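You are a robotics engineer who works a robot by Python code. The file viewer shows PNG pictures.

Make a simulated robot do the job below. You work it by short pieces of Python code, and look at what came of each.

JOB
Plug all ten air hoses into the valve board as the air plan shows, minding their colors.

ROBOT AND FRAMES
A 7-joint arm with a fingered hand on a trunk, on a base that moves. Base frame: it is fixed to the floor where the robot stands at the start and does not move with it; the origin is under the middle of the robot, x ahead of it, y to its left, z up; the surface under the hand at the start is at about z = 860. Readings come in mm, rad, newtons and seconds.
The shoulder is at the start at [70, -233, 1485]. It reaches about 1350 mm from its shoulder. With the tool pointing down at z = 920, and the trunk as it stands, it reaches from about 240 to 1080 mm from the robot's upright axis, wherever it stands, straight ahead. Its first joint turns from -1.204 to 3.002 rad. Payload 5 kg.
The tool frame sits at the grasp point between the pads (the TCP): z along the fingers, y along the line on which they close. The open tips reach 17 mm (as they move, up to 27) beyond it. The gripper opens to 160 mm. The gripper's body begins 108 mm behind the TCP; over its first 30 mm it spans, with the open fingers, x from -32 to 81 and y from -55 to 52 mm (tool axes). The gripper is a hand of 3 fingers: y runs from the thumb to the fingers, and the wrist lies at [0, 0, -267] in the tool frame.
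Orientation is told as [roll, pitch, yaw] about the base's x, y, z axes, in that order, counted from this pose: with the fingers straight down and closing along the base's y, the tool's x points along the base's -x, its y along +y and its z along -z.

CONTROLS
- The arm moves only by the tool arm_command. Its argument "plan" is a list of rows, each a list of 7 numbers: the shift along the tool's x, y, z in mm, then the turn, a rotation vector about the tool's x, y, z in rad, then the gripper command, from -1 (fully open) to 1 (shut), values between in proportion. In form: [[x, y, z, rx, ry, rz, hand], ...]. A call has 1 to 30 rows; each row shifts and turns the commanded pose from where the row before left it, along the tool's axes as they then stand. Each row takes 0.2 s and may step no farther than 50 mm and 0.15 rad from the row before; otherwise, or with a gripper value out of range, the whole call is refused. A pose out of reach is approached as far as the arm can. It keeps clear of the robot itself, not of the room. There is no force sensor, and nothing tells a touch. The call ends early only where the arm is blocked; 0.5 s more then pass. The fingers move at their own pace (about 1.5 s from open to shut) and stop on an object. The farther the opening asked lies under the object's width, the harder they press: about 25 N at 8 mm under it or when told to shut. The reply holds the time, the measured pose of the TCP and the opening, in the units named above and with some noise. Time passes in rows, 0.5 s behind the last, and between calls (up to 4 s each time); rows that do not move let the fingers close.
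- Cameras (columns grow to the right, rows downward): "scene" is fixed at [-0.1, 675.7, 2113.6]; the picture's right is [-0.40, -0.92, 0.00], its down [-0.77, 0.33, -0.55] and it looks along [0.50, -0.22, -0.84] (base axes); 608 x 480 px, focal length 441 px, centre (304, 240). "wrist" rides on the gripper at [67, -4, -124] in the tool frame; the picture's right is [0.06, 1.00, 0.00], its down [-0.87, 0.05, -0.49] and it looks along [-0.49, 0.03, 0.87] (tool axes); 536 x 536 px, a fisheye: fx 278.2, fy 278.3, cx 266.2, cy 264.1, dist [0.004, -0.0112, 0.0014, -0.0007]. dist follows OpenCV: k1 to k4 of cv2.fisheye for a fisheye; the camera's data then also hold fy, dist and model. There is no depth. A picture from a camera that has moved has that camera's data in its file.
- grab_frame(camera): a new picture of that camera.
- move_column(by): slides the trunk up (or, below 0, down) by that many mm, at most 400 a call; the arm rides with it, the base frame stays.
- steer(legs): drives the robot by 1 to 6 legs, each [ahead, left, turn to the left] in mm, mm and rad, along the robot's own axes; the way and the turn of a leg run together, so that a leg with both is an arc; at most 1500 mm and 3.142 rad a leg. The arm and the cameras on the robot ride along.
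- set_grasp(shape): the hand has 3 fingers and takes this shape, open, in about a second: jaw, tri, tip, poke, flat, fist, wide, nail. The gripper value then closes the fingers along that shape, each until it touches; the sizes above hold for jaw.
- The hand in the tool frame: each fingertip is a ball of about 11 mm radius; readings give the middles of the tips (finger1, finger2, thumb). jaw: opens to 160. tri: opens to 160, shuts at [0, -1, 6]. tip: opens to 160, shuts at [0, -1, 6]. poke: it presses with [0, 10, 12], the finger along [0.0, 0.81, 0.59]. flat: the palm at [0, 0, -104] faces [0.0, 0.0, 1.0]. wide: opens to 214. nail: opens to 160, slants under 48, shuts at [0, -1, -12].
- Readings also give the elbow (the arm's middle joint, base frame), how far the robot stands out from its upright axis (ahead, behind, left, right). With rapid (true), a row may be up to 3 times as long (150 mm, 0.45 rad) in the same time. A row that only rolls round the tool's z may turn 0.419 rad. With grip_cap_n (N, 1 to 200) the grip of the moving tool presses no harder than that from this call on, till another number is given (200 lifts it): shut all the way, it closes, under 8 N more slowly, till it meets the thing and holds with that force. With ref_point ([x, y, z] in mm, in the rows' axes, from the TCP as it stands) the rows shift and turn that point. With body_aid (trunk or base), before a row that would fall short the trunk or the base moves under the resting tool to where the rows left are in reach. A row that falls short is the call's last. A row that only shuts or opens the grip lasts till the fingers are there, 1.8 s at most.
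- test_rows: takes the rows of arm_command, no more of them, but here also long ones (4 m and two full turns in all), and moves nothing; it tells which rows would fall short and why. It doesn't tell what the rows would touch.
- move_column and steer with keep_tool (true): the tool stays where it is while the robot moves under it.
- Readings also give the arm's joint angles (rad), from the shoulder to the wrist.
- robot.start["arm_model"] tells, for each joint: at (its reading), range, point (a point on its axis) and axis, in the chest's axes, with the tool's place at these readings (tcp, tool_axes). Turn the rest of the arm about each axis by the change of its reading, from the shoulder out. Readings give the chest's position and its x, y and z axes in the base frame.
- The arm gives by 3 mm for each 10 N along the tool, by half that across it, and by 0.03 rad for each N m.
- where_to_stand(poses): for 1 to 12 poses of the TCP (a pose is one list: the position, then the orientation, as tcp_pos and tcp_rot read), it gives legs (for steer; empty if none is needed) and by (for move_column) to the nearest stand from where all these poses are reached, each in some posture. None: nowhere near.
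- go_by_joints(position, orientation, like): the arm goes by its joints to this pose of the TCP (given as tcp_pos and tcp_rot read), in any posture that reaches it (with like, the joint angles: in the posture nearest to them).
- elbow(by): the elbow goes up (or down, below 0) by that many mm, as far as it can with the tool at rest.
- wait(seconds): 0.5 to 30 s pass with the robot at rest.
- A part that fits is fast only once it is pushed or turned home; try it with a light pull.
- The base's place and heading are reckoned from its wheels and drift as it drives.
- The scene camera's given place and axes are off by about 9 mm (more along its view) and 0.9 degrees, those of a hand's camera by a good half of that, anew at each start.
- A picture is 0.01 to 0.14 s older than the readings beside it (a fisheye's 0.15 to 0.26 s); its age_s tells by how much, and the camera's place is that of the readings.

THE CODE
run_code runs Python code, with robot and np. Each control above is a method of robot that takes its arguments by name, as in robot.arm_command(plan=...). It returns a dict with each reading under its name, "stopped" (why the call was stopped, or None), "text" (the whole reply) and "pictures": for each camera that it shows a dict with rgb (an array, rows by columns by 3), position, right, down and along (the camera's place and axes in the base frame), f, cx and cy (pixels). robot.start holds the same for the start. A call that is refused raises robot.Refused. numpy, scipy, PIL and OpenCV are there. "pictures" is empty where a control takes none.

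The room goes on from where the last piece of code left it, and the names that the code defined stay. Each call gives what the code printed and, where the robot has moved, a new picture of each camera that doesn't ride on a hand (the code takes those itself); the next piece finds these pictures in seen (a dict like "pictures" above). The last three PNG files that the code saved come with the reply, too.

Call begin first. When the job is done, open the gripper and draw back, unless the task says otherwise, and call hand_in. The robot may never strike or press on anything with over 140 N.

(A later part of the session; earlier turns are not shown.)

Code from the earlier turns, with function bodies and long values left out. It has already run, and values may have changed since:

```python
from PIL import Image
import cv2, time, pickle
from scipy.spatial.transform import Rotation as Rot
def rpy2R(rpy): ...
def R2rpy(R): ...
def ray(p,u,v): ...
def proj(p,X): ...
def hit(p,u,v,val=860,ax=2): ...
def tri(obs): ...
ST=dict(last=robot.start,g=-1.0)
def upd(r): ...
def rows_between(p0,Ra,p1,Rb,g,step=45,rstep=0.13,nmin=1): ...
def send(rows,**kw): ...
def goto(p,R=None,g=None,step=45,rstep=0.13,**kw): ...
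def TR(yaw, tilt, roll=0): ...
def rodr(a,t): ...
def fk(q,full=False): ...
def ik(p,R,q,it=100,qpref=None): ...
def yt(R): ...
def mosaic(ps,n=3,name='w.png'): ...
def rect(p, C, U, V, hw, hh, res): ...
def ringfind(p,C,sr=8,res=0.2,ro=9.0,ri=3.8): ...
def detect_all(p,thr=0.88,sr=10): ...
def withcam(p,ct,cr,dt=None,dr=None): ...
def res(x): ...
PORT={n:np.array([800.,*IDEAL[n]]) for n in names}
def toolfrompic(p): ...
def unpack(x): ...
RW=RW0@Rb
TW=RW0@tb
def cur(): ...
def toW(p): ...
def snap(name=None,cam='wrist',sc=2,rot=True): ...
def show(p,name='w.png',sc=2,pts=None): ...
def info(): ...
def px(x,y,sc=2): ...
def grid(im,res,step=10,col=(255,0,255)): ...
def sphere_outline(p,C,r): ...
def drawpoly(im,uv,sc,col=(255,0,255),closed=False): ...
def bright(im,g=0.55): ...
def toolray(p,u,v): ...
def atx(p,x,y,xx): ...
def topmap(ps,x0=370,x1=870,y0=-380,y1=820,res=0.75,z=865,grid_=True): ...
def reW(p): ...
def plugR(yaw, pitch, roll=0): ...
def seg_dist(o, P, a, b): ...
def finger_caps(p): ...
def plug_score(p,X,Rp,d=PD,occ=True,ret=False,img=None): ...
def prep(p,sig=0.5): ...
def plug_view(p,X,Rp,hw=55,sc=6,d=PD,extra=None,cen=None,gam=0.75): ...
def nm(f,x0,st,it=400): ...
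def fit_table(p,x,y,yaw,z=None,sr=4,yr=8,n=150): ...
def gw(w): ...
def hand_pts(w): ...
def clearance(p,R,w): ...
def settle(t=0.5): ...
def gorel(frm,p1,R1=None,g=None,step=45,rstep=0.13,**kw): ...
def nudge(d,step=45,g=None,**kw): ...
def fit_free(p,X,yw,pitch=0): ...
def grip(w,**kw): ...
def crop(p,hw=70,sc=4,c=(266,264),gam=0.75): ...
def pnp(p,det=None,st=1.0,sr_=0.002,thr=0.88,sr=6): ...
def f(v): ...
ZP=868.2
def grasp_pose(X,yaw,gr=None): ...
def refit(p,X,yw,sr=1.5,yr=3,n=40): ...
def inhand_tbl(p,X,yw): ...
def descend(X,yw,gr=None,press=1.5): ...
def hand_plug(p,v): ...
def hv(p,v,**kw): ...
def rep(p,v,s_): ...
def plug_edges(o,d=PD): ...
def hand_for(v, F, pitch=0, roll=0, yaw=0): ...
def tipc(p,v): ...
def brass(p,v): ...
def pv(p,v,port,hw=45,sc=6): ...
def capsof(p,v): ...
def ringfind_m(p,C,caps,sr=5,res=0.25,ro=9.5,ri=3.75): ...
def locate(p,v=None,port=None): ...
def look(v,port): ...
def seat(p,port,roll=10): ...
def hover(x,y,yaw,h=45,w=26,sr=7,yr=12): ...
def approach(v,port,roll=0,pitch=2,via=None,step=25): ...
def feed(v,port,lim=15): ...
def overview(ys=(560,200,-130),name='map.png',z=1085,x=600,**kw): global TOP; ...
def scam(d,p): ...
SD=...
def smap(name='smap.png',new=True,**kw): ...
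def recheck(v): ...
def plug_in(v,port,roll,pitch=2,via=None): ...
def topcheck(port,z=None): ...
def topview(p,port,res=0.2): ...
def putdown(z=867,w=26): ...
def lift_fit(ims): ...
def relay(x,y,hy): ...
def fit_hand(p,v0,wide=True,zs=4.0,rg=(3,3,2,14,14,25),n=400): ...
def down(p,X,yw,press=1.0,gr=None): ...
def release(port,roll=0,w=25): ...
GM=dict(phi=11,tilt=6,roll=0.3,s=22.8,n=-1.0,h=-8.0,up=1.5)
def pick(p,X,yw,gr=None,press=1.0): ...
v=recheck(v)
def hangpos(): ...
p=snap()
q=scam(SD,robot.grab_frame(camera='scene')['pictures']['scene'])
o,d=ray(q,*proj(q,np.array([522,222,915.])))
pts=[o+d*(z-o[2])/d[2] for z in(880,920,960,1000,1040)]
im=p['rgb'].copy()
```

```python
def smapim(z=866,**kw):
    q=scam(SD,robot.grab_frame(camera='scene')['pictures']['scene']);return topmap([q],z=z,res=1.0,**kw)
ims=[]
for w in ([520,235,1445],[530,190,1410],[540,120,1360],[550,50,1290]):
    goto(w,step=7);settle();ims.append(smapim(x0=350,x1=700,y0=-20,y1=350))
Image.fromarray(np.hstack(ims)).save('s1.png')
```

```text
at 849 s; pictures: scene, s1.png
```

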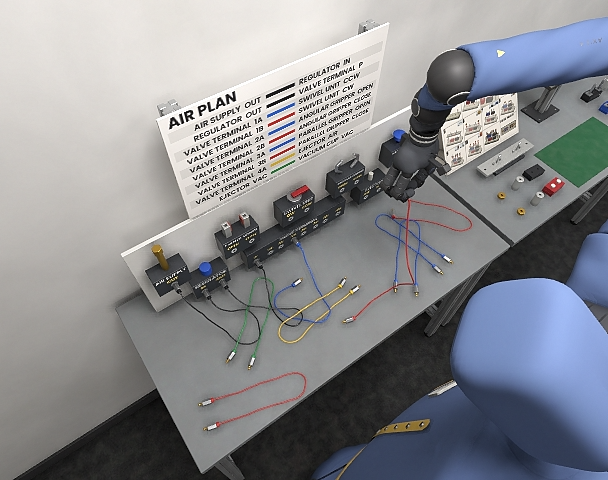

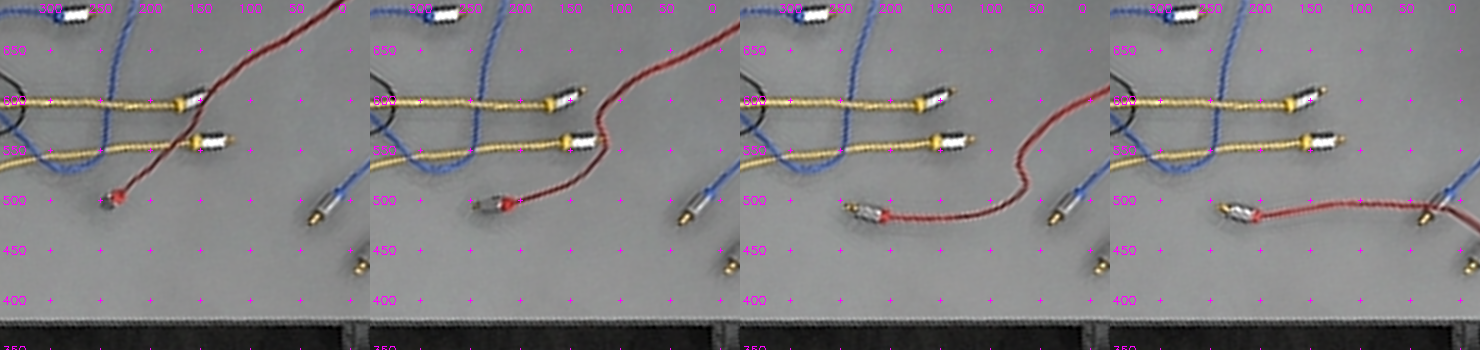

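```python
goto([630,50,1150],step=12);goto([690,90,1000],step=12);goto([690,150,940],TR(6,6,5),step=12);settle()
p=snap();v,s_=fit_hand(p,v,zs=1.0,rg=(2,2,1,5,8,15),n=200);rep(p,v,s_)
Image.fromarray(np.hstack([hv(p,v,hw=40),cv2.resize(np.rot90(p['rgb'],2),(480,480))])).save('w2.png')
```

```text
in hand [-10.    0.1  -3.8 -13.2   5.2   2.7] score 3.43 front [-24.6  -3.3  -5.1] s of tips [38.5 13.1 20.5]
at 859 s; pictures: scene, w2.png
```

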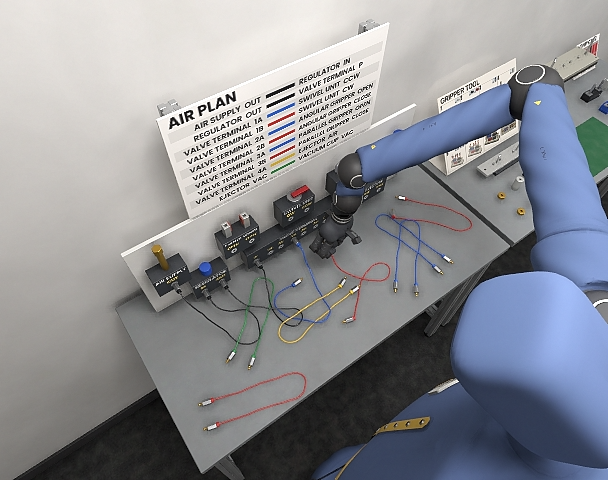

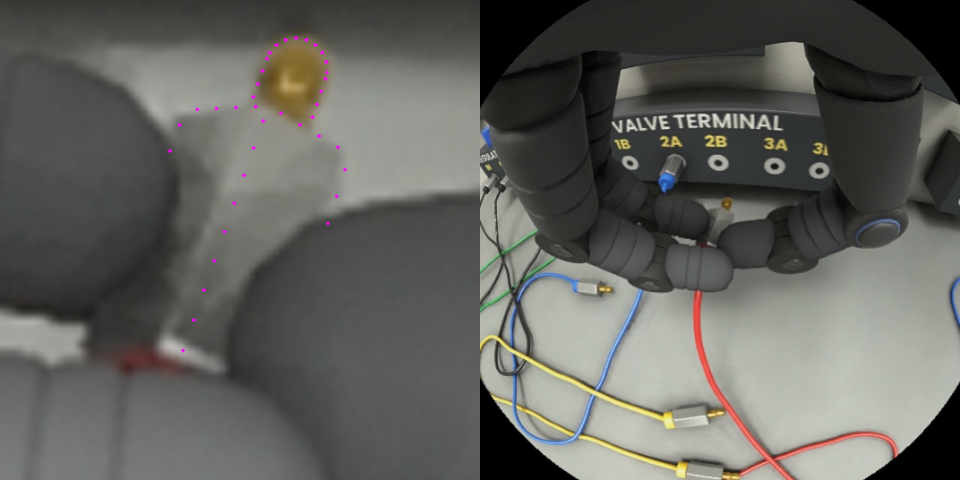

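```python
def relay(x,y,hy,w=25):
    goto([x,y,885],TR(hy,0,1.2),step=10);putdown(z=866,w=w)
    t,R=cur();Xg,Rp=hand_plug(dict(tcp=(t,R)),v);c=Xg-10*Rp[:,0]
    p=snap();X,yw,s_=fit_table(p,c[0],c[1],np.degrees(np.arctan2(Rp[1,0],Rp[0,0])),sr=6,yr=15,n=500);print(X,yw,s_);return p,X,yw,s_
p,X,yw,s_=relay(695,135,20);show(p,'w1.png',1,pts=[X])
if s_>3.2: v=pick(p,X,yw)
```

```text
grip 25 25.3 [[14.6, 23.7, -11.9], [-14.8, 22.7, -11.6], [-0.1, -24.3, -13.3]]
[711.356 135.389 868.2  ] -31.895209644293672 4.636049505754419
plug [710.949 136.268 868.2  ] -30.7 4.17
 down: s,n 23.2 -1.5 h -8.3 phi 11.8 z 859.2 859.2 4.18
grip 0 3.3 [[14.8, 8.6, -11.2], [-15.9, 12.2, -12.2], [0.1, -16.7, -13.0]]
grip 0 0.7 [[15.5, 5.5, -11.1], [-15.1, 14.0, -11.4], [-0.6, -16.4, -12.2]]
in hand [-9.6 -1.  -4.2 -4.6 -5.8 -0.7] score 3.75 front [-24.4  -2.2  -2.7] s of tips [41.1 11.4 23.5]
at 878 s; pictures: scene, w1.png, pick.png
```

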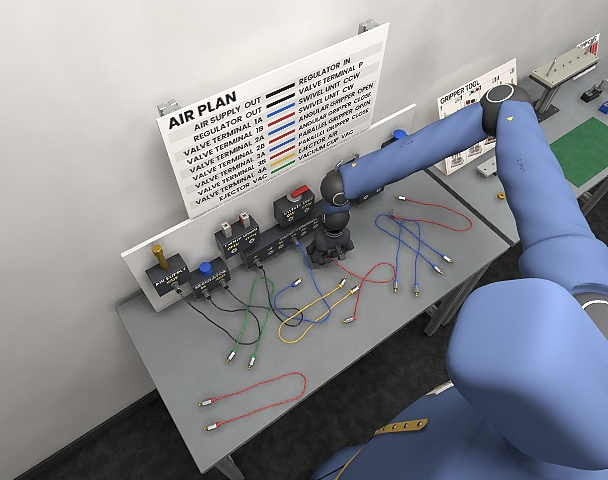

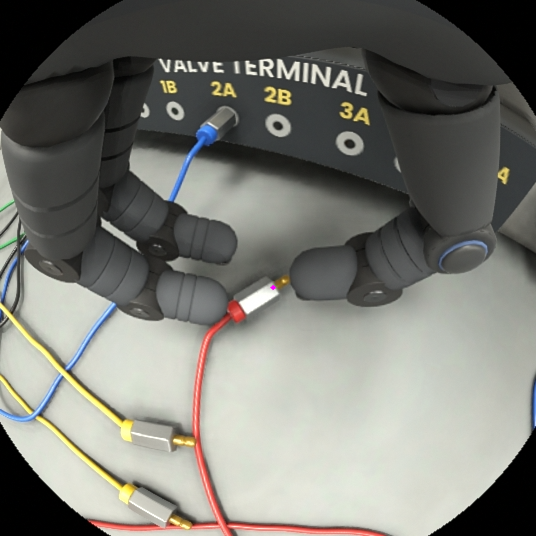

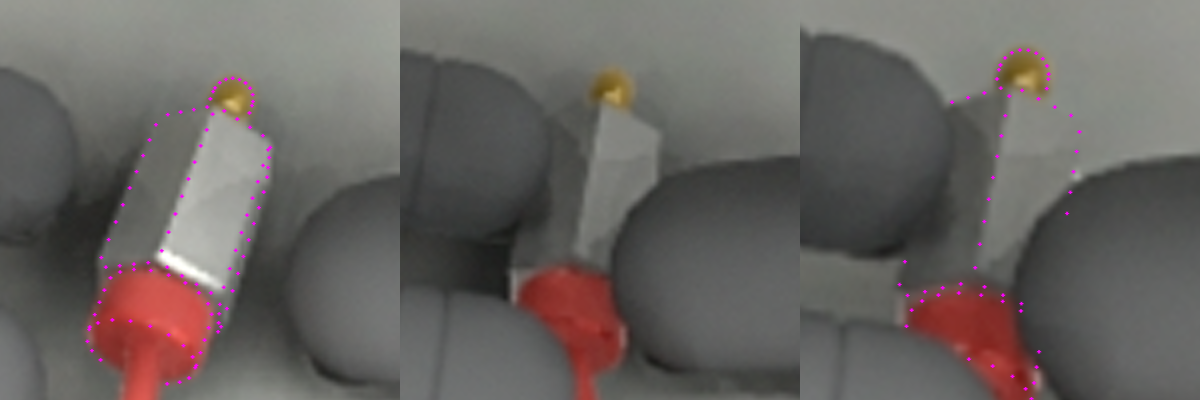

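```python
def look(v,port,quiet=True):
    p,det=locate(snap(),v,port);T,Rp=tipc(p,v);e=T-PORT[port]
    LOG.append('(%.1f %.1f %.1f%s)'%(*e,'' if port in det else ' ?'))
    if not quiet: print(LOG[-1])
    return p,e
LOG=[]
def feed(v,port,lim=15):
    ims=[];LOG.clear()
    for tx in (-3,-2,-2):
        p,e=look(v,port)
        if tx==-2 and abs(e[1])<0.5 and abs(e[2])<0.6 and abs(e[0]+2)<1.2: break
        nudge([tx-e[0],-e[1],-e[2]],step=6);settle()
    else: p,e=look(v,port)
    ims.append(pv(p,v,port,hw=32,sc=5));cmd=e[0];ok=False;last=e[0];LOG.append('|')
    for k,d in enumerate((2.5,2.5,2.5,2.5,2.5,2.5,2,1.5,1.5)):
        nudge([d,0,0]);cmd+=d;settle();p,e=look(v,port)
        if k in (1,3): ims.append(pv(p,v,port,hw=32,sc=5))
        if e[0]<3.0 and cmd-e[0]>4: print('STUCK at the face');break
        if e[0]>10.5 and cmd>=lim and (cmd-e[0]>2.5 or e[0]>13.5): ok=True;break
        if e[0]>9.5 and cmd-e[0]>5.5 and e[0]-last<0.5: ok=True;break
        if cmd-e[0]>9: break
        last=e[0]
    ims.append(pv(p,v,port,hw=32,sc=5))
    if ok:
        home=e[0];nudge([home-4-cmd,0,0]);settle();LOG.append('pull');p,e=look(v,port);ims.append(pv(p,v,port,hw=32,sc=5));nudge([3.5,0,0]);c2=home-0.5
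        ok=e[0]>home-2.2
    else: nudge([e[0]-cmd+0.5,0,0])
    print(' '.join(LOG),'cmd',round(cmd,1),'ok',ok)
    Image.fromarray(np.hstack(ims)).save('feed.png');return ok,cmd
goto([700,150,935],TR(5,7,8),step=12);settle();v=recheck(v)
ok=plug_in(v,'2B',8,2)
```

```text
in hand [-9.4 -0.3 -4.1 -4.9 -4.9  0.8] score 3.74 front [-24.3  -1.6  -2.8] s of tips [40.5 12.2 23.6]
clearance at home (-1.3, array([-15.,  15.,   6.]))
t 881.3 tcp [741.5 170.2 913.4] yaw,tilt,roll [5.22 7.26 7.25] w 0.0 q [ 1.62  0.78 -2.1   1.83 -0.9  -0.12  0.93] elb [ 496. -185. 1478.] col -867.0
brass offset [-0.6  1.5]
(-9.8 1.0 2.1) (-3.4 0.1 -0.4) (-2.6 -0.9 0.0) (-1.9 -0.4 0.6) | (0.7 -0.3 0.6) (2.7 -0.5 0.9) (5.2 -0.2 0.5) (6.1 -0.5 0.5) (7.2 -0.2 0.5) (11.2 -0.2 0.3) (12.1 -0.2 -0.0) pull (11.6 0.0 -0.1) cmd 15.1 ok True
grip 25 25.5 [[14.6, 22.8, -12.0], [-14.9, 23.9, -11.8], [-0.1, -24.1, -13.2]]
at 899 s; pictures: scene, feed.png, rel.png
```

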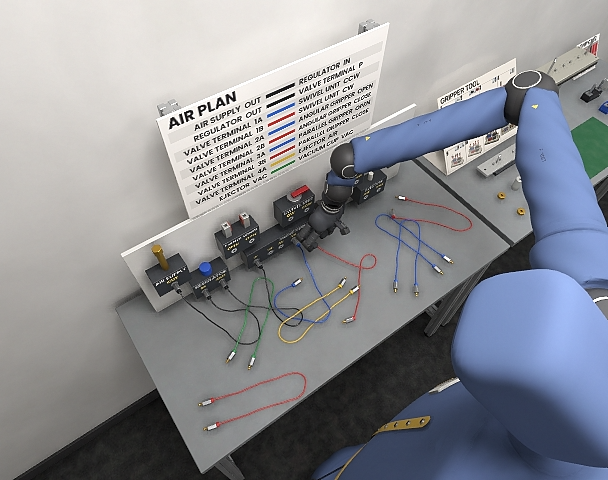

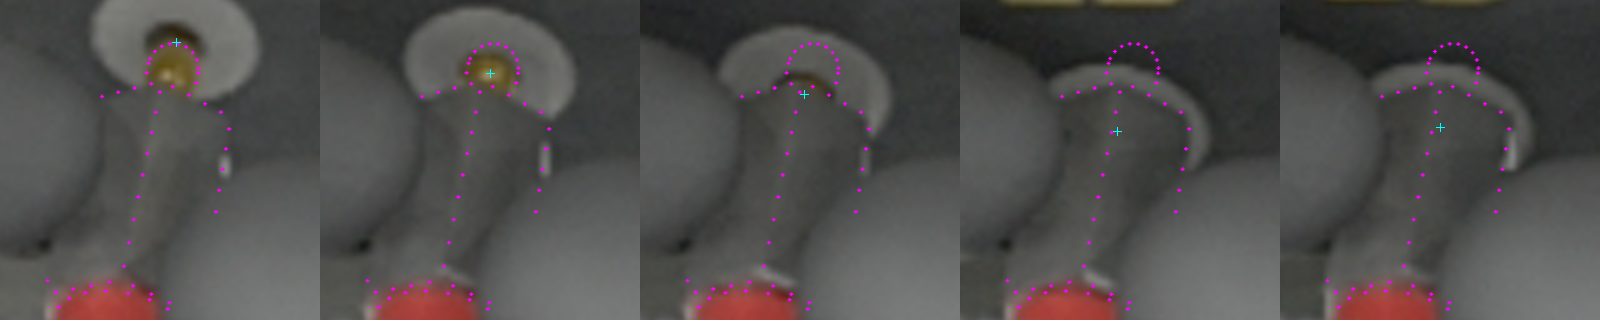

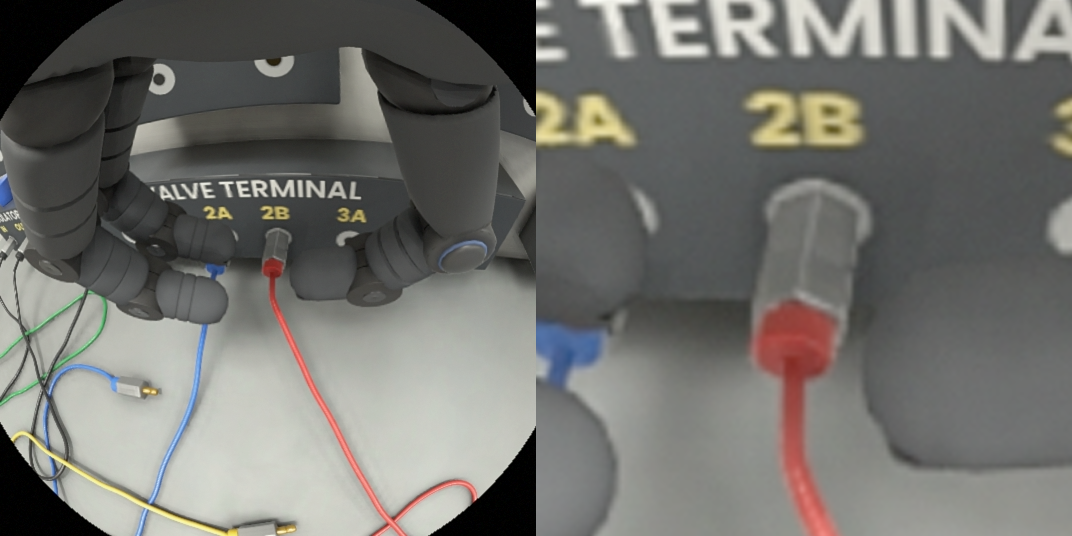

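```python
goto([650,170,1085],TR(0,0));overview((200,-130),y1=480)
```

```text
at 907 s; pictures: scene, map.png
```

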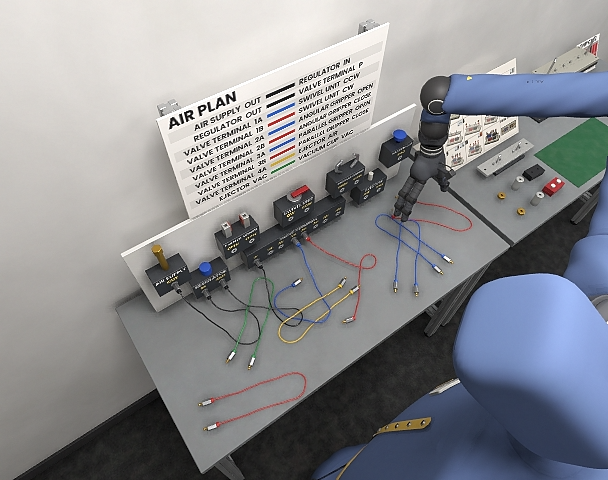

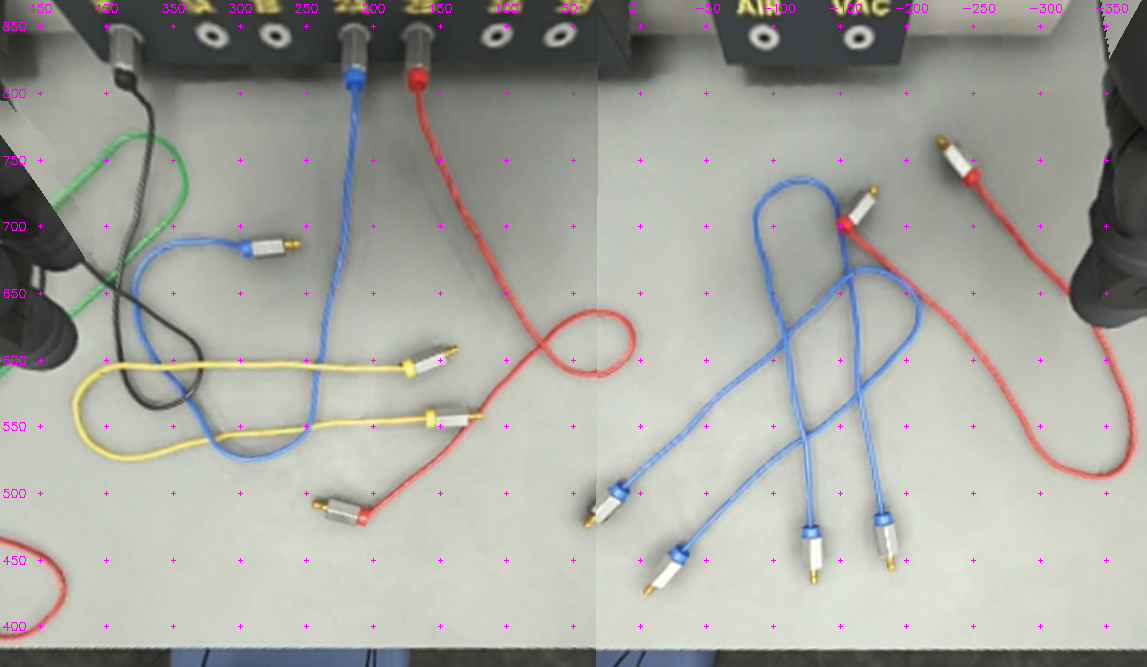

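```python
goto([520,-130,1020],TR(90,0),g=gw(23));goto([490,-130,980],TR(175,3))
p,X,yw,s_=hover(455,-131,182,w=23)
if s_>3.2: v=pick(p,X,yw,dict(GM,n=-2.0))
```

```text
t 914.9 tcp [ 467.2 -126.4  904.5] yaw,tilt,roll [-166.98    5.81   -1.27] w 23.4 q [ 1.69  1.35 -2.25  2.06 -1.14 -0.17 -2.7 ] elb [ 229. -361. 1480.] col -874.0
plug [ 446.466 -129.605  868.2  ] 183.4 4.3
plug [ 447.533 -130.813  868.2  ] 182.8 4.2
 down: s,n 24.6 -2.4 h -8.4 phi 11.2 z 859.7 860.3 4.09
 down: s,n 23.4 -2.4 h -8.2 phi 11.1 z 860.3 860.3 4.09
grip 0 3.1 [[15.4, 6.4, -11.2], [-14.1, 12.8, -12.3], [0.2, -17.0, -13.4]]
grip 0 0.3 [[15.4, 5.6, -12.0], [-15.4, 13.8, -10.4], [0.7, -14.3, -12.8]]
in hand [-10.2  -0.   -3.8  -3.6  -1.9  -2.4] score 4.53 front [-25.2  -1.   -3.3] s of tips [40.7 10.9 25.3]
at 930 s; pictures: scene, pick.png
```

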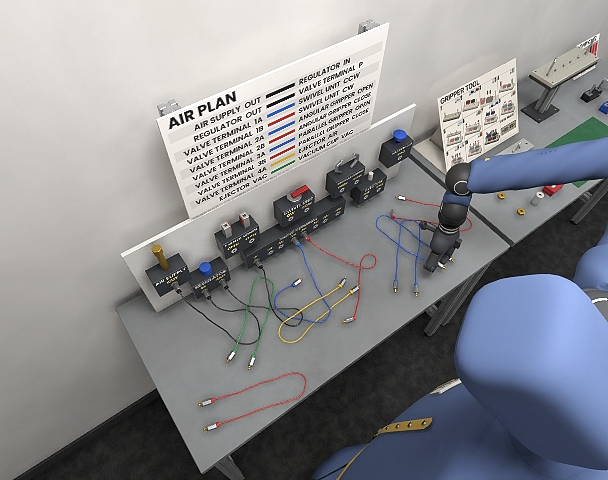

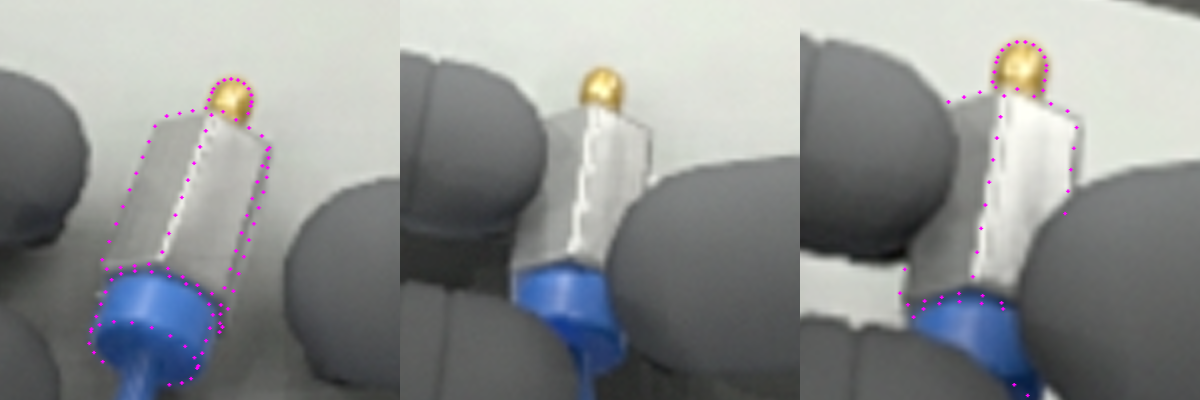

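```python
goto([520,-100,1000],TR(130,0),step=15);goto([620,-110,1200],TR(70,0),step=15);settle();ims=[smapim(x0=370,x1=820,y0=-380,y1=100)]
goto([600,-150,1340],TR(40,0),step=12);settle();ims.append(smapim(x0=370,x1=820,y0=-380,y1=100))
goto([570,-160,1420],step=8);goto([570,-150,1495],step=8);settle(1);ims.append(smapim(x0=370,x1=820,y0=-380,y1=100));info()
Image.fromarray(np.hstack(ims)).save('s1.png')
```

```text
t 941.7 tcp [ 604.5 -137.1 1309.9] yaw,tilt,roll [46.58  0.41 -0.05] w 0.0 q [ 2.65  1.16 -2.54  2.   -1.47  0.35 -0.14] elb [ 219. -321. 1697.] col -883.0
at 942 s; pictures: scene, s1.png
```

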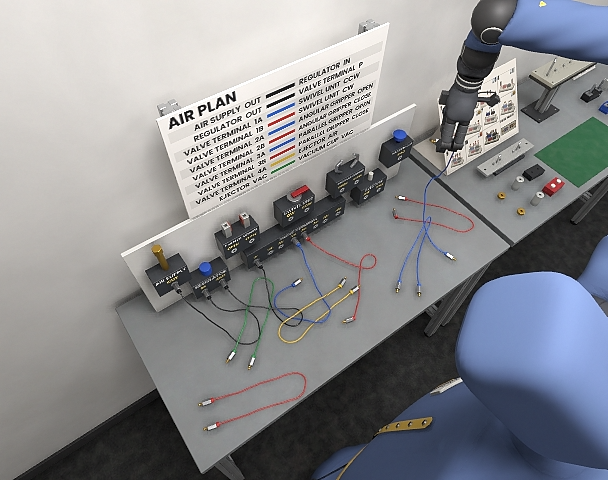

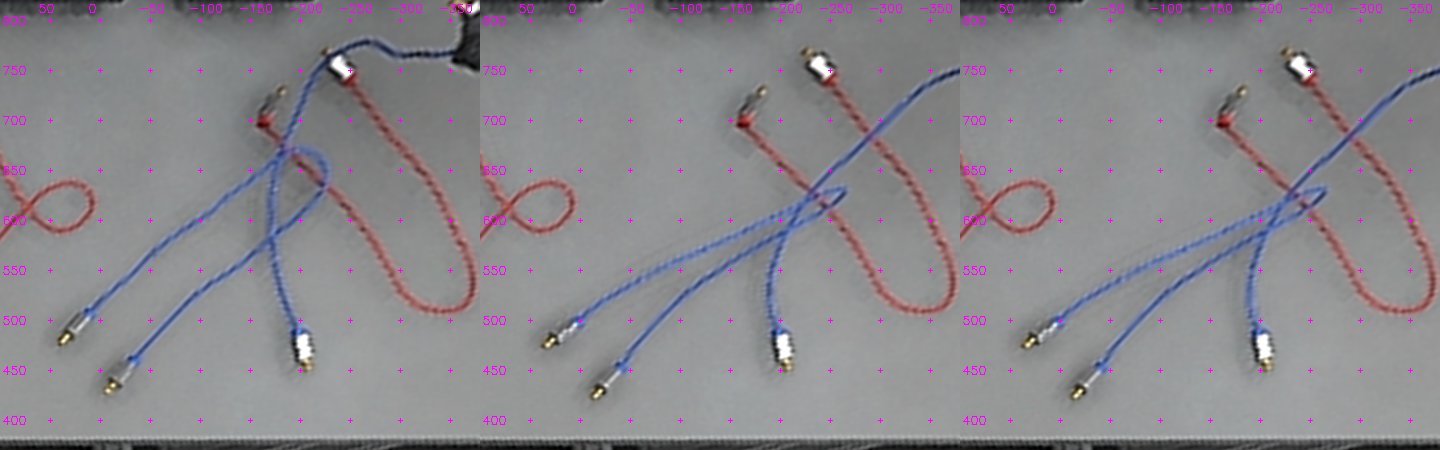

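```python
def send(rows,**kw):
    for i in range(0,len(rows),30):
        r=upd(robot.arm_command(plan=rows[i:i+30],**kw))
        sh=[l for l in r['text'].split('\n') if 'out of reach' in l]
        if sh: print('SHORT',sh[0][-110:]);break
        if r['stopped']: print('STOPPED',r['stopped']); break
    return r
RX=lambda a:Rot.from_euler('x',a,degrees=True).as_matrix()
goto([590,-140,1310],RX(20)@TR(40,0),step=8);info()
goto([545,-190,1370],step=8);settle();ims=[smapim(x0=370,x1=820,y0=-380,y1=100)]
goto([520,-215,1410],step=6);settle();ims.append(smapim(x0=370,x1=820,y0=-380,y1=100));info()
Image.fromarray(np.hstack(ims)).save('s1.png');p=snap('w1.png')
```

```text
t 942.8 tcp [ 588.7 -139.3 1310.7] yaw,tilt,roll [41.81 13.37 15.02] w 0.0 q [ 2.69  1.34 -2.52  1.9  -1.47  0.55 -0.18] elb [ 167. -357. 1616.] col -883.0
SHORT s far as the arm can: row 1 (row 1: joint 3, 5 at its end (1 is at the shoulder); short by 8.0 mm and 0.0 rad)
SHORT s far as the arm can: row 1 (row 1: joint 3, 5 at its end (1 is at the shoulder); short by 6.0 mm and 0.0 rad)
t 945.1 tcp [ 590.2 -140.  1311.6] yaw,tilt,roll [41.87 13.32 15.08] w 0.0 q [ 2.69  1.34 -2.52  1.9  -1.47  0.55 -0.19] elb [ 167. -360. 1619.] col -883.0
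at 945 s; pictures: scene, s1.png, w1.png
```

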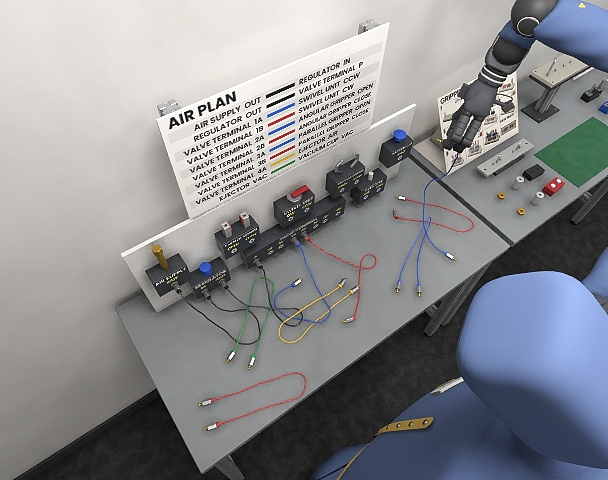

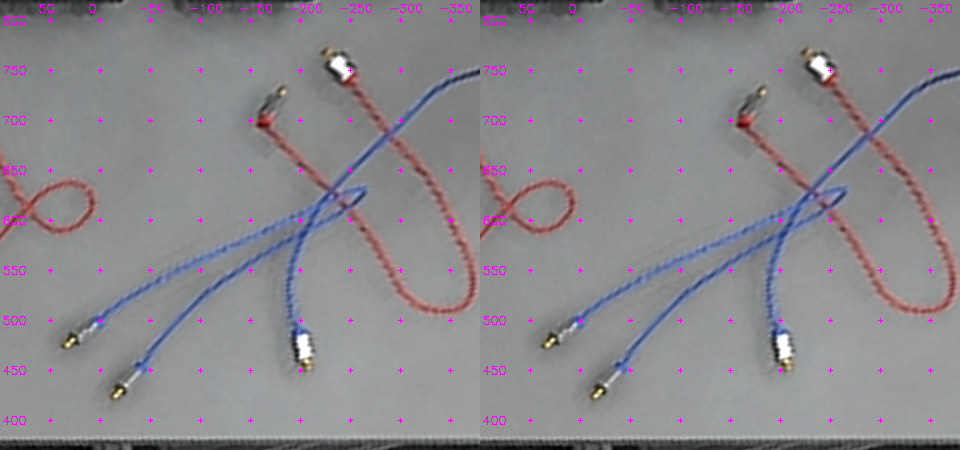

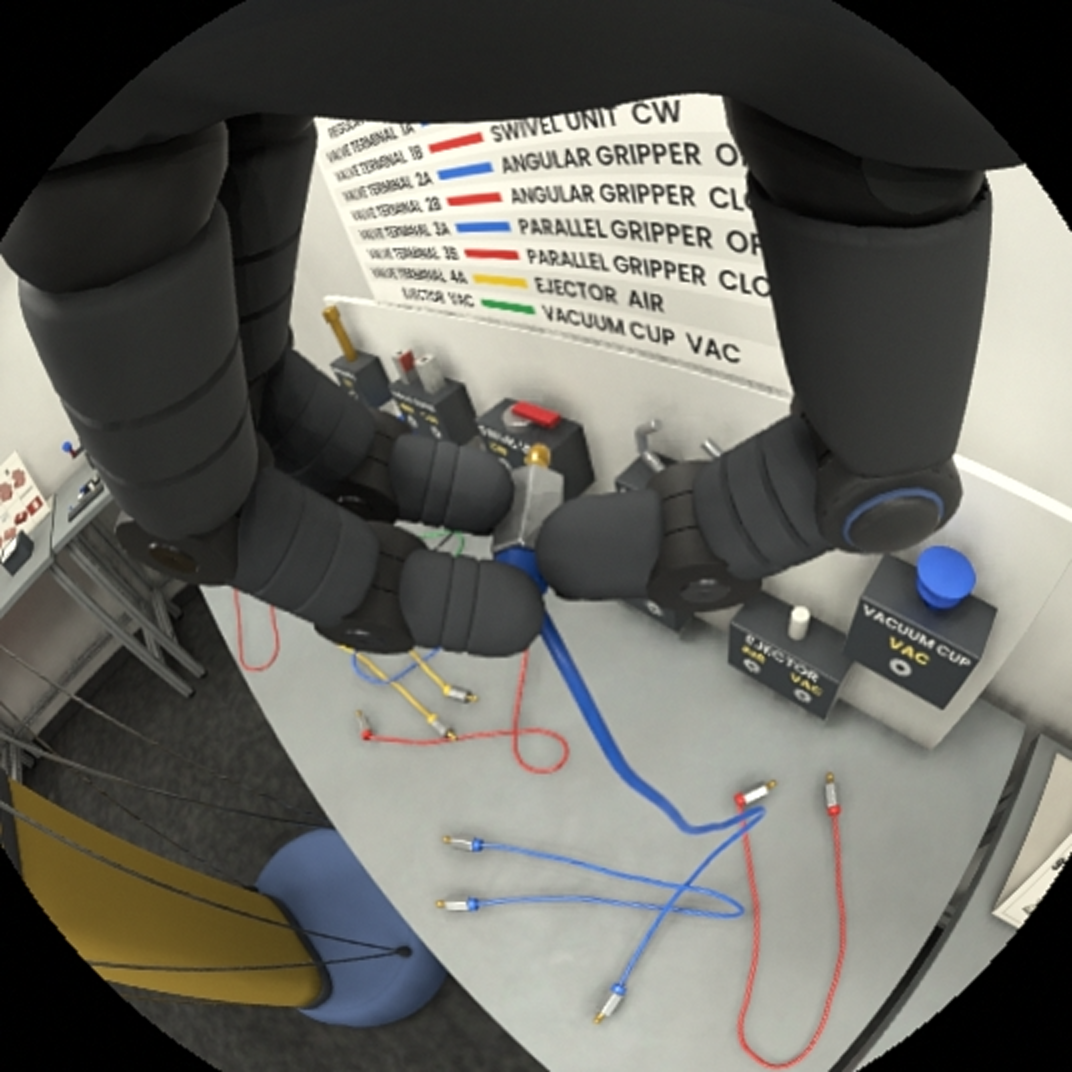

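```python
goto([610,-20,1280],TR(40,0),step=10);info();goto([600,0,1380],step=8);settle();ims=[smapim(x0=370,x1=820,y0=-380,y1=100)]
goto([590,-10,1440],step=6);settle();ims.append(smapim(x0=370,x1=820,y0=-380,y1=100));info()
goto([590,-10,1500],step=6);settle(1);ims.append(smapim(x0=370,x1=820,y0=-380,y1=100));info()
Image.fromarray(np.hstack(ims)).save('s1.png')
```

```text
t 948.1 tcp [ 609.4  -21.4 1277.1] yaw,tilt,roll [39.94  0.19  0.18] w 0.0 q [ 2.44  1.05 -2.36  2.12 -1.37  0.33  0.25] elb [ 284. -294. 1705.] col -883.0
t 955.6 tcp [ 592.4  -10.2 1440.6] yaw,tilt,roll [39.82 -0.22  0.07] w 0.0 q [ 2.75  0.92 -2.43  2.06 -1.47  0.62  0.19] elb [ 236. -253. 1808.] col -875.0
t 960.0 tcp [ 588.7   -8.4 1498.9] yaw,tilt,roll [39.82 -0.22  0.07] w 0.0 q [ 2.86  0.84 -2.5   2.   -1.46  0.73  0.13] elb [ 211. -222. 1852.] col -875.0
at 961 s; pictures: scene, s1.png
```

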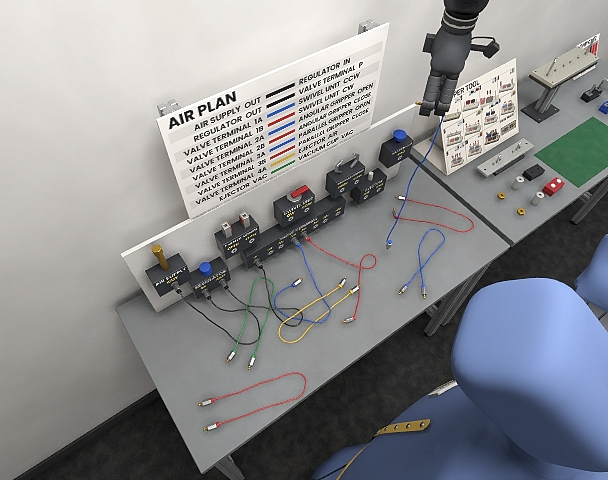

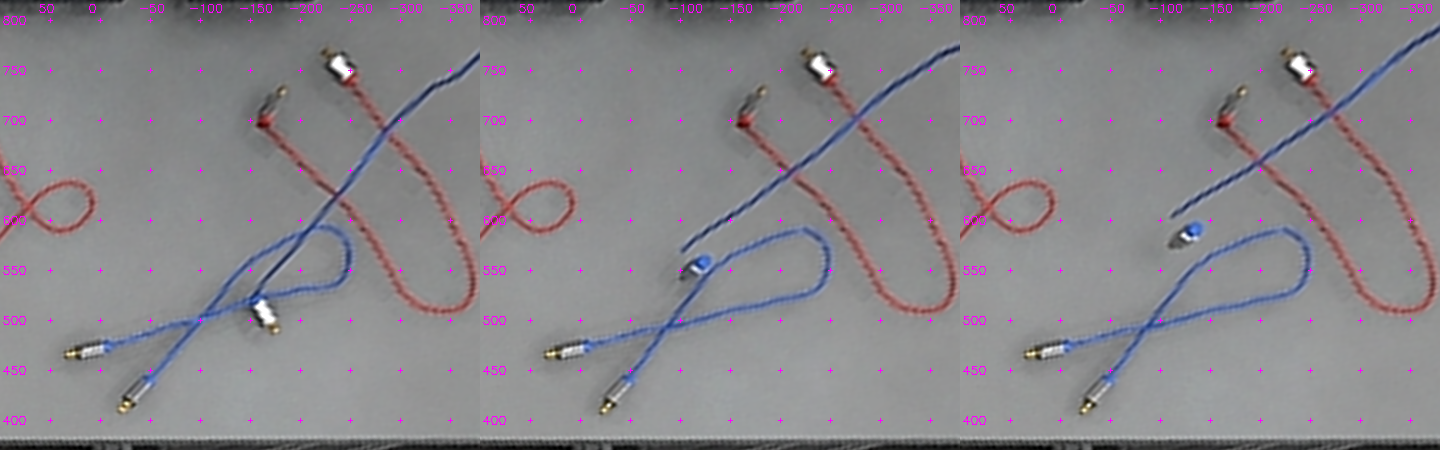

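```python
p=snap();q=scam(SD,robot.grab_frame(camera='scene')['pictures']['scene'])
o,d=ray(q,*proj(q,np.array([587,-132,866.])));pts=[o+d*(z-o[2])/d[2] for z in(880,920,960,1000)];print(np.round(pts))
c=np.round(proj(p,pts[2])).astype(int)
a=crop(p,45,8,c,0.9);b=cv2.resize(q['rgb'][215:265,365:415],(720,720),interpolation=cv2.INTER_CUBIC)
Image.fromarray(np.hstack([a,b])).save('w1.png')
```

```text
[[ 582. -123.  880.]
 [ 568.  -98.  920.]
 [ 553.  -72.  960.]
 [ 539.  -47. 1000.]]
at 965 s; pictures: w1.png
```

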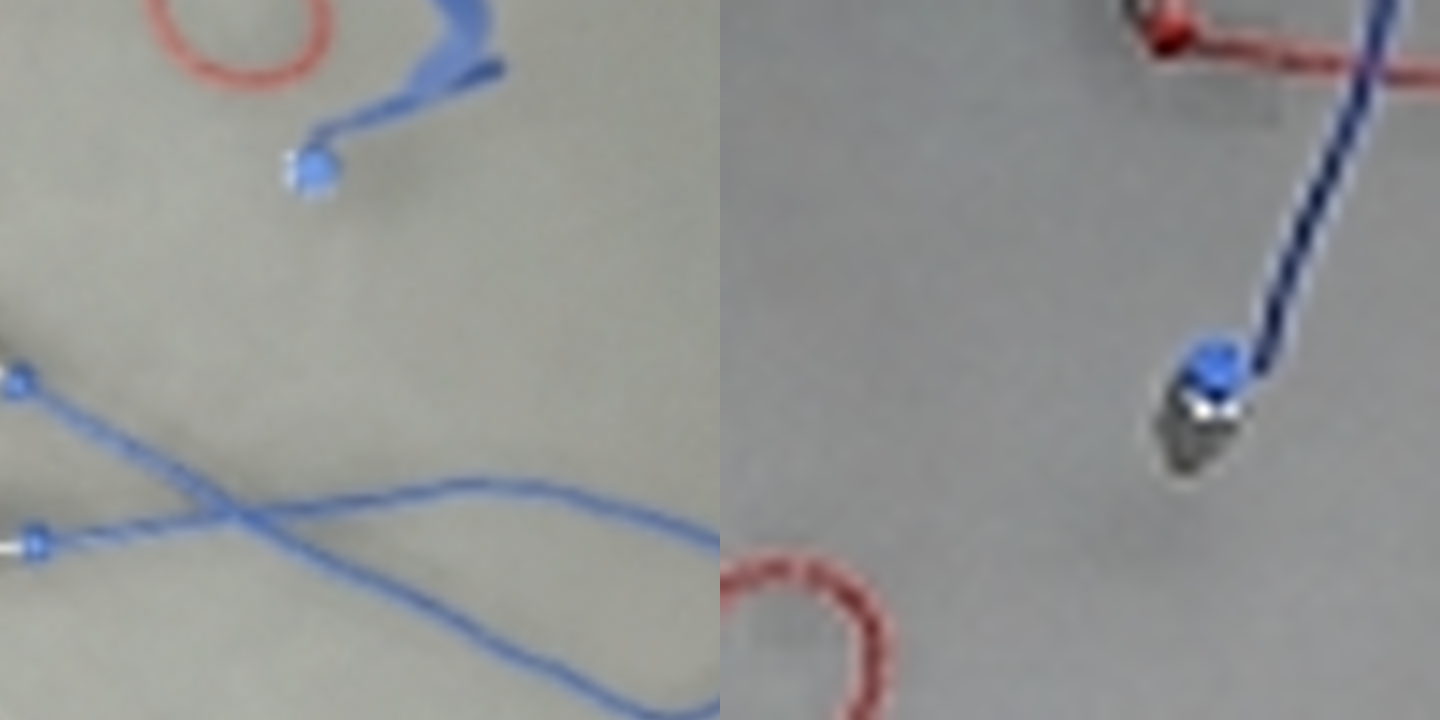

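```python
ims=[]
for k in range(5):
    settle(0.5 if k<2 else 8)
    q=robot.grab_frame(camera='scene')['pictures']['scene'];ims.append(cv2.resize(q['rgb'][215:265,365:415],(300,300),interpolation=cv2.INTER_CUBIC))
Image.fromarray(np.hstack(ims)).save('w1.png')
```

```text
at 998 s; pictures: scene, w1.png
```

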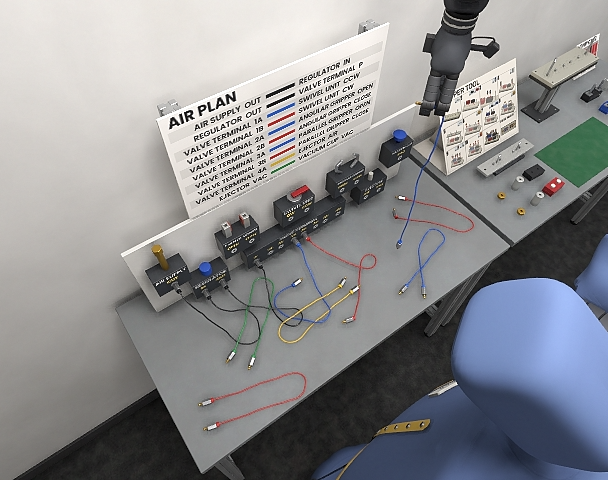

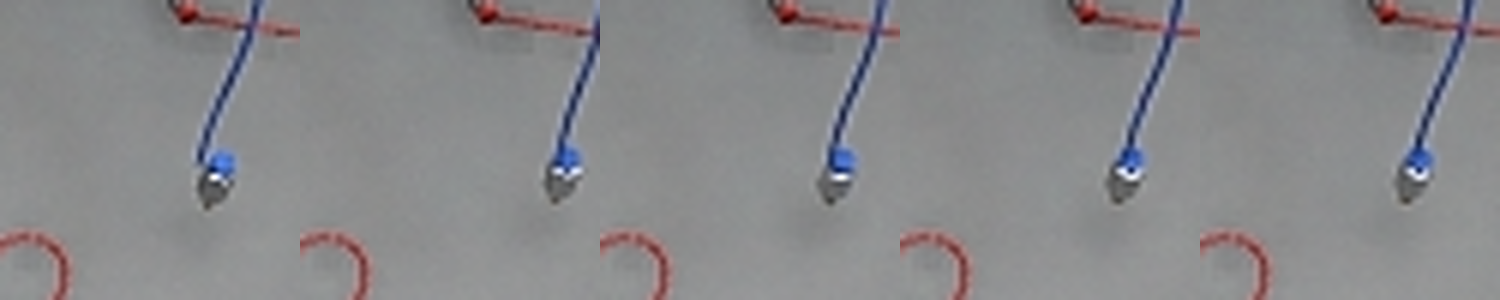

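```python
def toChest(p,R):
    r=ST['last'];Cp=np.array(r['chest position']);CA=Rot.from_matrix(np.array(r['chest axes']).T).as_matrix()
    return CA.T@(RW@np.array(p,float)+TW-Cp),CA.T@RW@R
def pathik(way,q=None):
    q=np.array(ST['last']['joint angles']) if q is None else q;p0,Ra=cur();worst=0
    for p1,Rb in way:
        p1=np.array(p1,float);rv=Rot.from_matrix(Ra.T@Rb).as_rotvec()
        for t in np.linspace(0,1,8)[1:]:
            q,e=ik(*toChest(p0+t*(p1-p0),Ra@Rot.from_rotvec(rv*t).as_matrix()),q,it=40);worst=max(worst,e)
        p0,Ra=p1,Rb
    return q,worst
RY=lambda a:Rot.from_euler('y',-a,degrees=True).as_matrix()
for nm_,R_ in dict(t30=RY(30)@TR(0,0),t45=RY(45)@TR(0,0),r30=RX(30)@TR(0,0),r30t20=RX(30)@RY(20)@TR(0,0),r45=RX(45)@TR(45,0)).items():
    q,e=pathik([([590,-10,1500],R_),([510,-260,1490],R_)]);print(nm_,q,round(e,1))
```

```text
t30 [ 0.665  2.208 -0.408  2.123 -1.04   0.409  0.492] 315.9
t45 [ 1.036  2.147 -0.665  2.23  -0.957  0.224  0.47 ] 114.0
r30 [ 2.906  1.338 -2.272  1.491 -1.466  0.698 -0.002] 448.6
r30t20 [ 0.546  2.173 -0.486  1.85  -0.944  0.956  0.514] 168.6
r45 [ 2.96   1.311 -2.528  1.369 -1.466  0.941 -0.999] 399.2
at 998 s; pictures: none, as the robot has not moved
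```

```python
goto([635,-15,1490],step=3);settle(6)
goto([640,-15,1440],step=6);goto([680,-20,1385],step=8);settle();ims=[smapim(x0=400,x1=850,y0=-300,y1=200)]
goto([730,-10,1280],step=10);goto([730,40,1120],TR(30,0),step=12);goto([715,105,960],TR(10,5,6),step=12);settle();ims.append(smapim(x0=400,x1=850,y0=-300,y1=200))
Image.fromarray(np.hstack(ims)).save('s1.png')
def regrip_check(v):
    p=snap();v,s_=fit_hand(p,v,zs=1.0,rg=(2,2,1,6,8,15),n=200);rep(p,v,s_)
    Image.fromarray(np.hstack([hv(p,v,hw=40),cv2.resize(np.rot90(p['rgb'],2),(480,480))])).save('w2.png');return v
v=regrip_check(v)
```

```text
in hand [-10.2  -0.5  -3.7  -1.9  -0.3  -3.7] score 3.59 front [-25.2  -1.   -3.6] s of tips [40.4 10.2 24. ]
at 1024 s; pictures: scene, s1.png, w2.png
```

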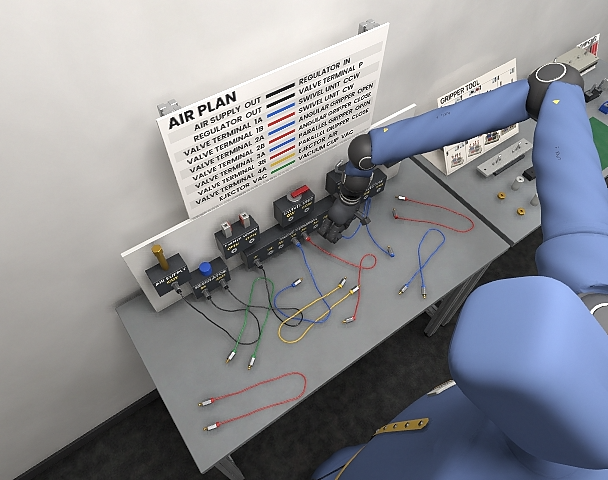

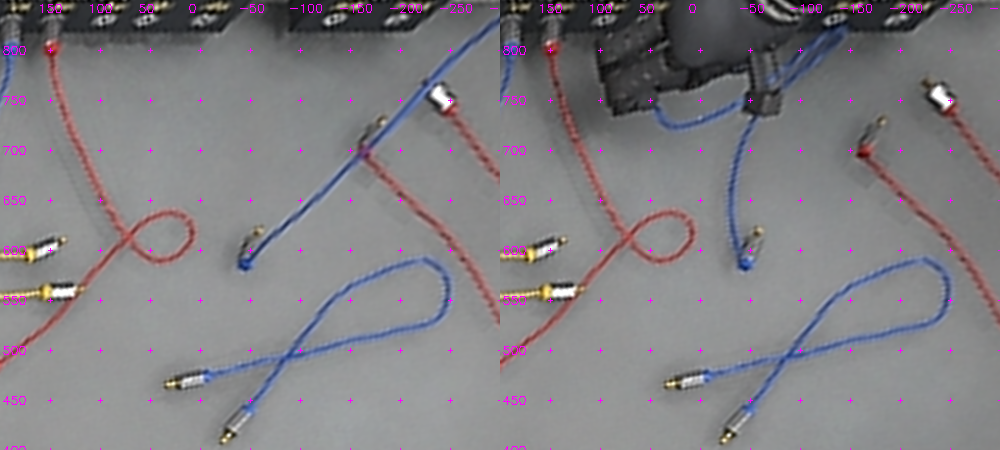

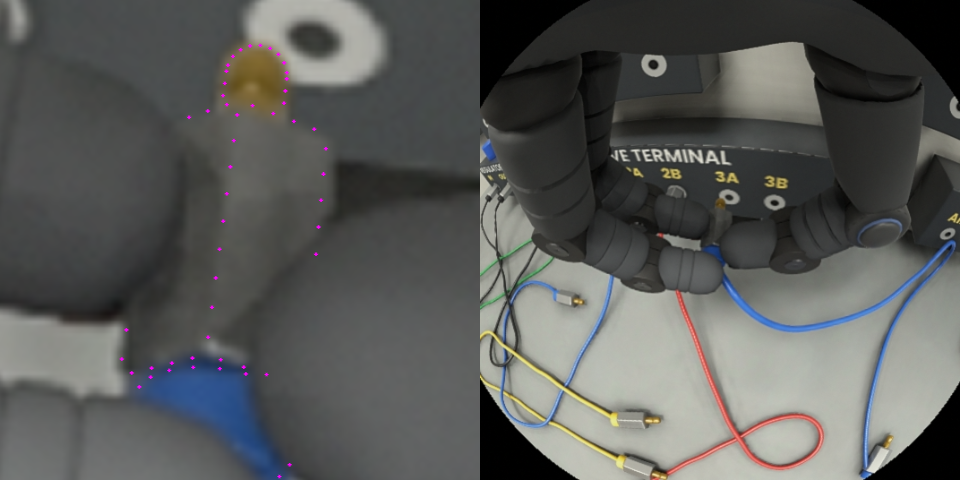

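```python
goto([720,60,1200],TR(10,0),step=15);goto([740,20,1370],step=10);settle();ims=[smapim(x0=400,x1=850,y0=-300,y1=200)]
goto([750,10,1405],step=5);settle();ims.append(smapim(x0=400,x1=850,y0=-300,y1=200));info()
Image.fromarray(np.hstack(ims)).save('s1.png')
```

```text
t 1036.0 tcp [ 750.9    9.6 1403.8] yaw,tilt,roll [ 9.97 -0.31 -0.15] w 0.0 q [ 2.47  0.75 -2.37  1.72 -1.38  0.58  0.61] elb [ 362. -180. 1804.] col -875.0
at 1036 s; pictures: scene, s1.png
```

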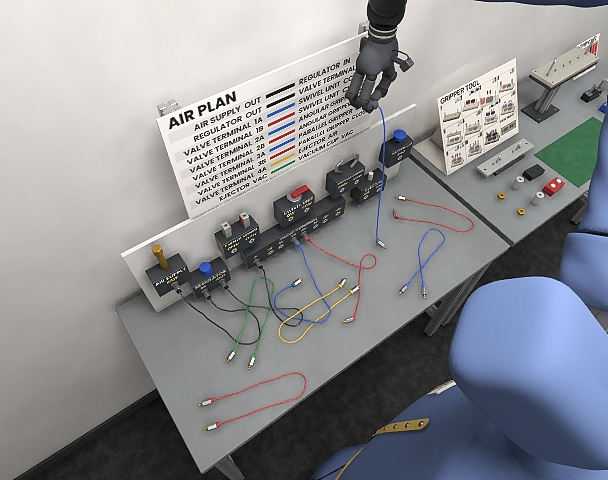

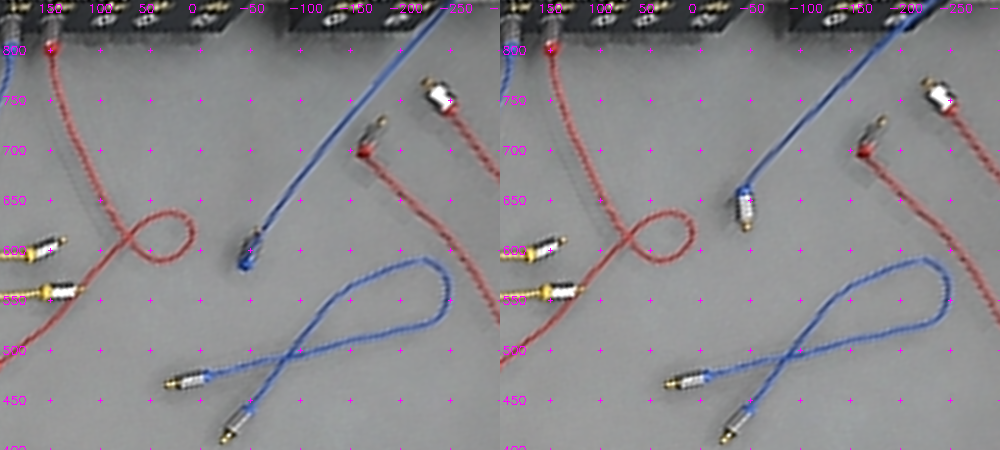

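```python
goto([745,-10,1250],step=12);goto([730,10,1080],step=12);goto([705,50,930],TR(25,0),step=12);settle();snap('w2.png',sc=1)
p,X,yw,s_=relay(705,60,30);show(p,'w1.png',1,pts=[X])
```

```text
grip 25 24.0 [[14.8, 22.6, -12.0], [-15.2, 22.9, -11.0], [-0.4, -23.7, -13.3]]
[718.415  64.122 868.2  ] 48.40406699648993 2.4717992771957604
at 1053 s; pictures: scene, w2.png, w1.png
```

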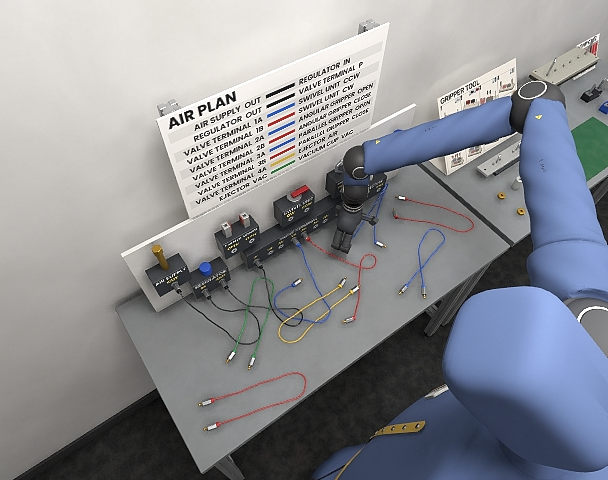

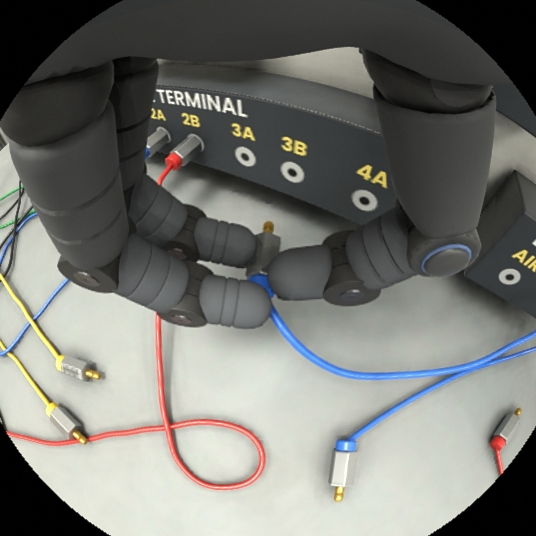

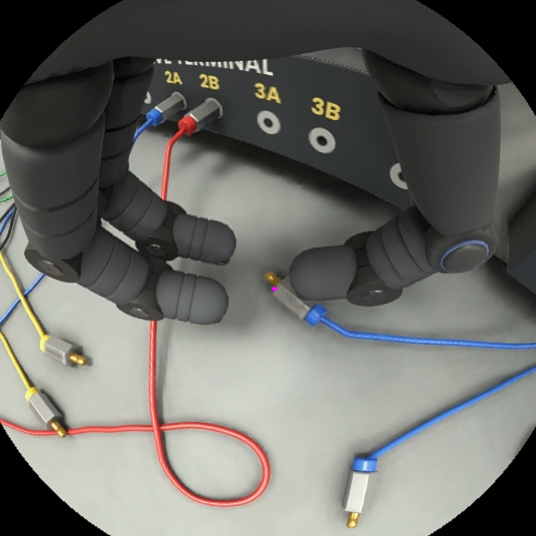

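```python
def guess(p,tip,col,sc=1):
    a=hit(p,*px(*tip,sc),val=ZP);b=hit(p,*px(*col,sc),val=ZP);u=(a-b)/np.linalg.norm(a-b);c=(a+b)/2-1.0*u
    return c[0],c[1],np.degrees(np.arctan2(u[1],u[0]))
g_=guess(p,(271,277),(317,316));X,yw,s_=fit_table(p,*g_,sr=4,yr=8,n=300);print(g_,X,yw,s_)
print(clearance(*grasp_pose(X,yw,GM),23))
```

```text
(np.float64(720.2362059716808), np.float64(50.536320160577716), np.float64(78.89126113392423)) [722.385  61.242 868.2  ] 79.73617640370585 4.1483611528993265
(10.5, array([  0., -56., -48.]))
at 1053 s; pictures: none, as the robot has not moved
```

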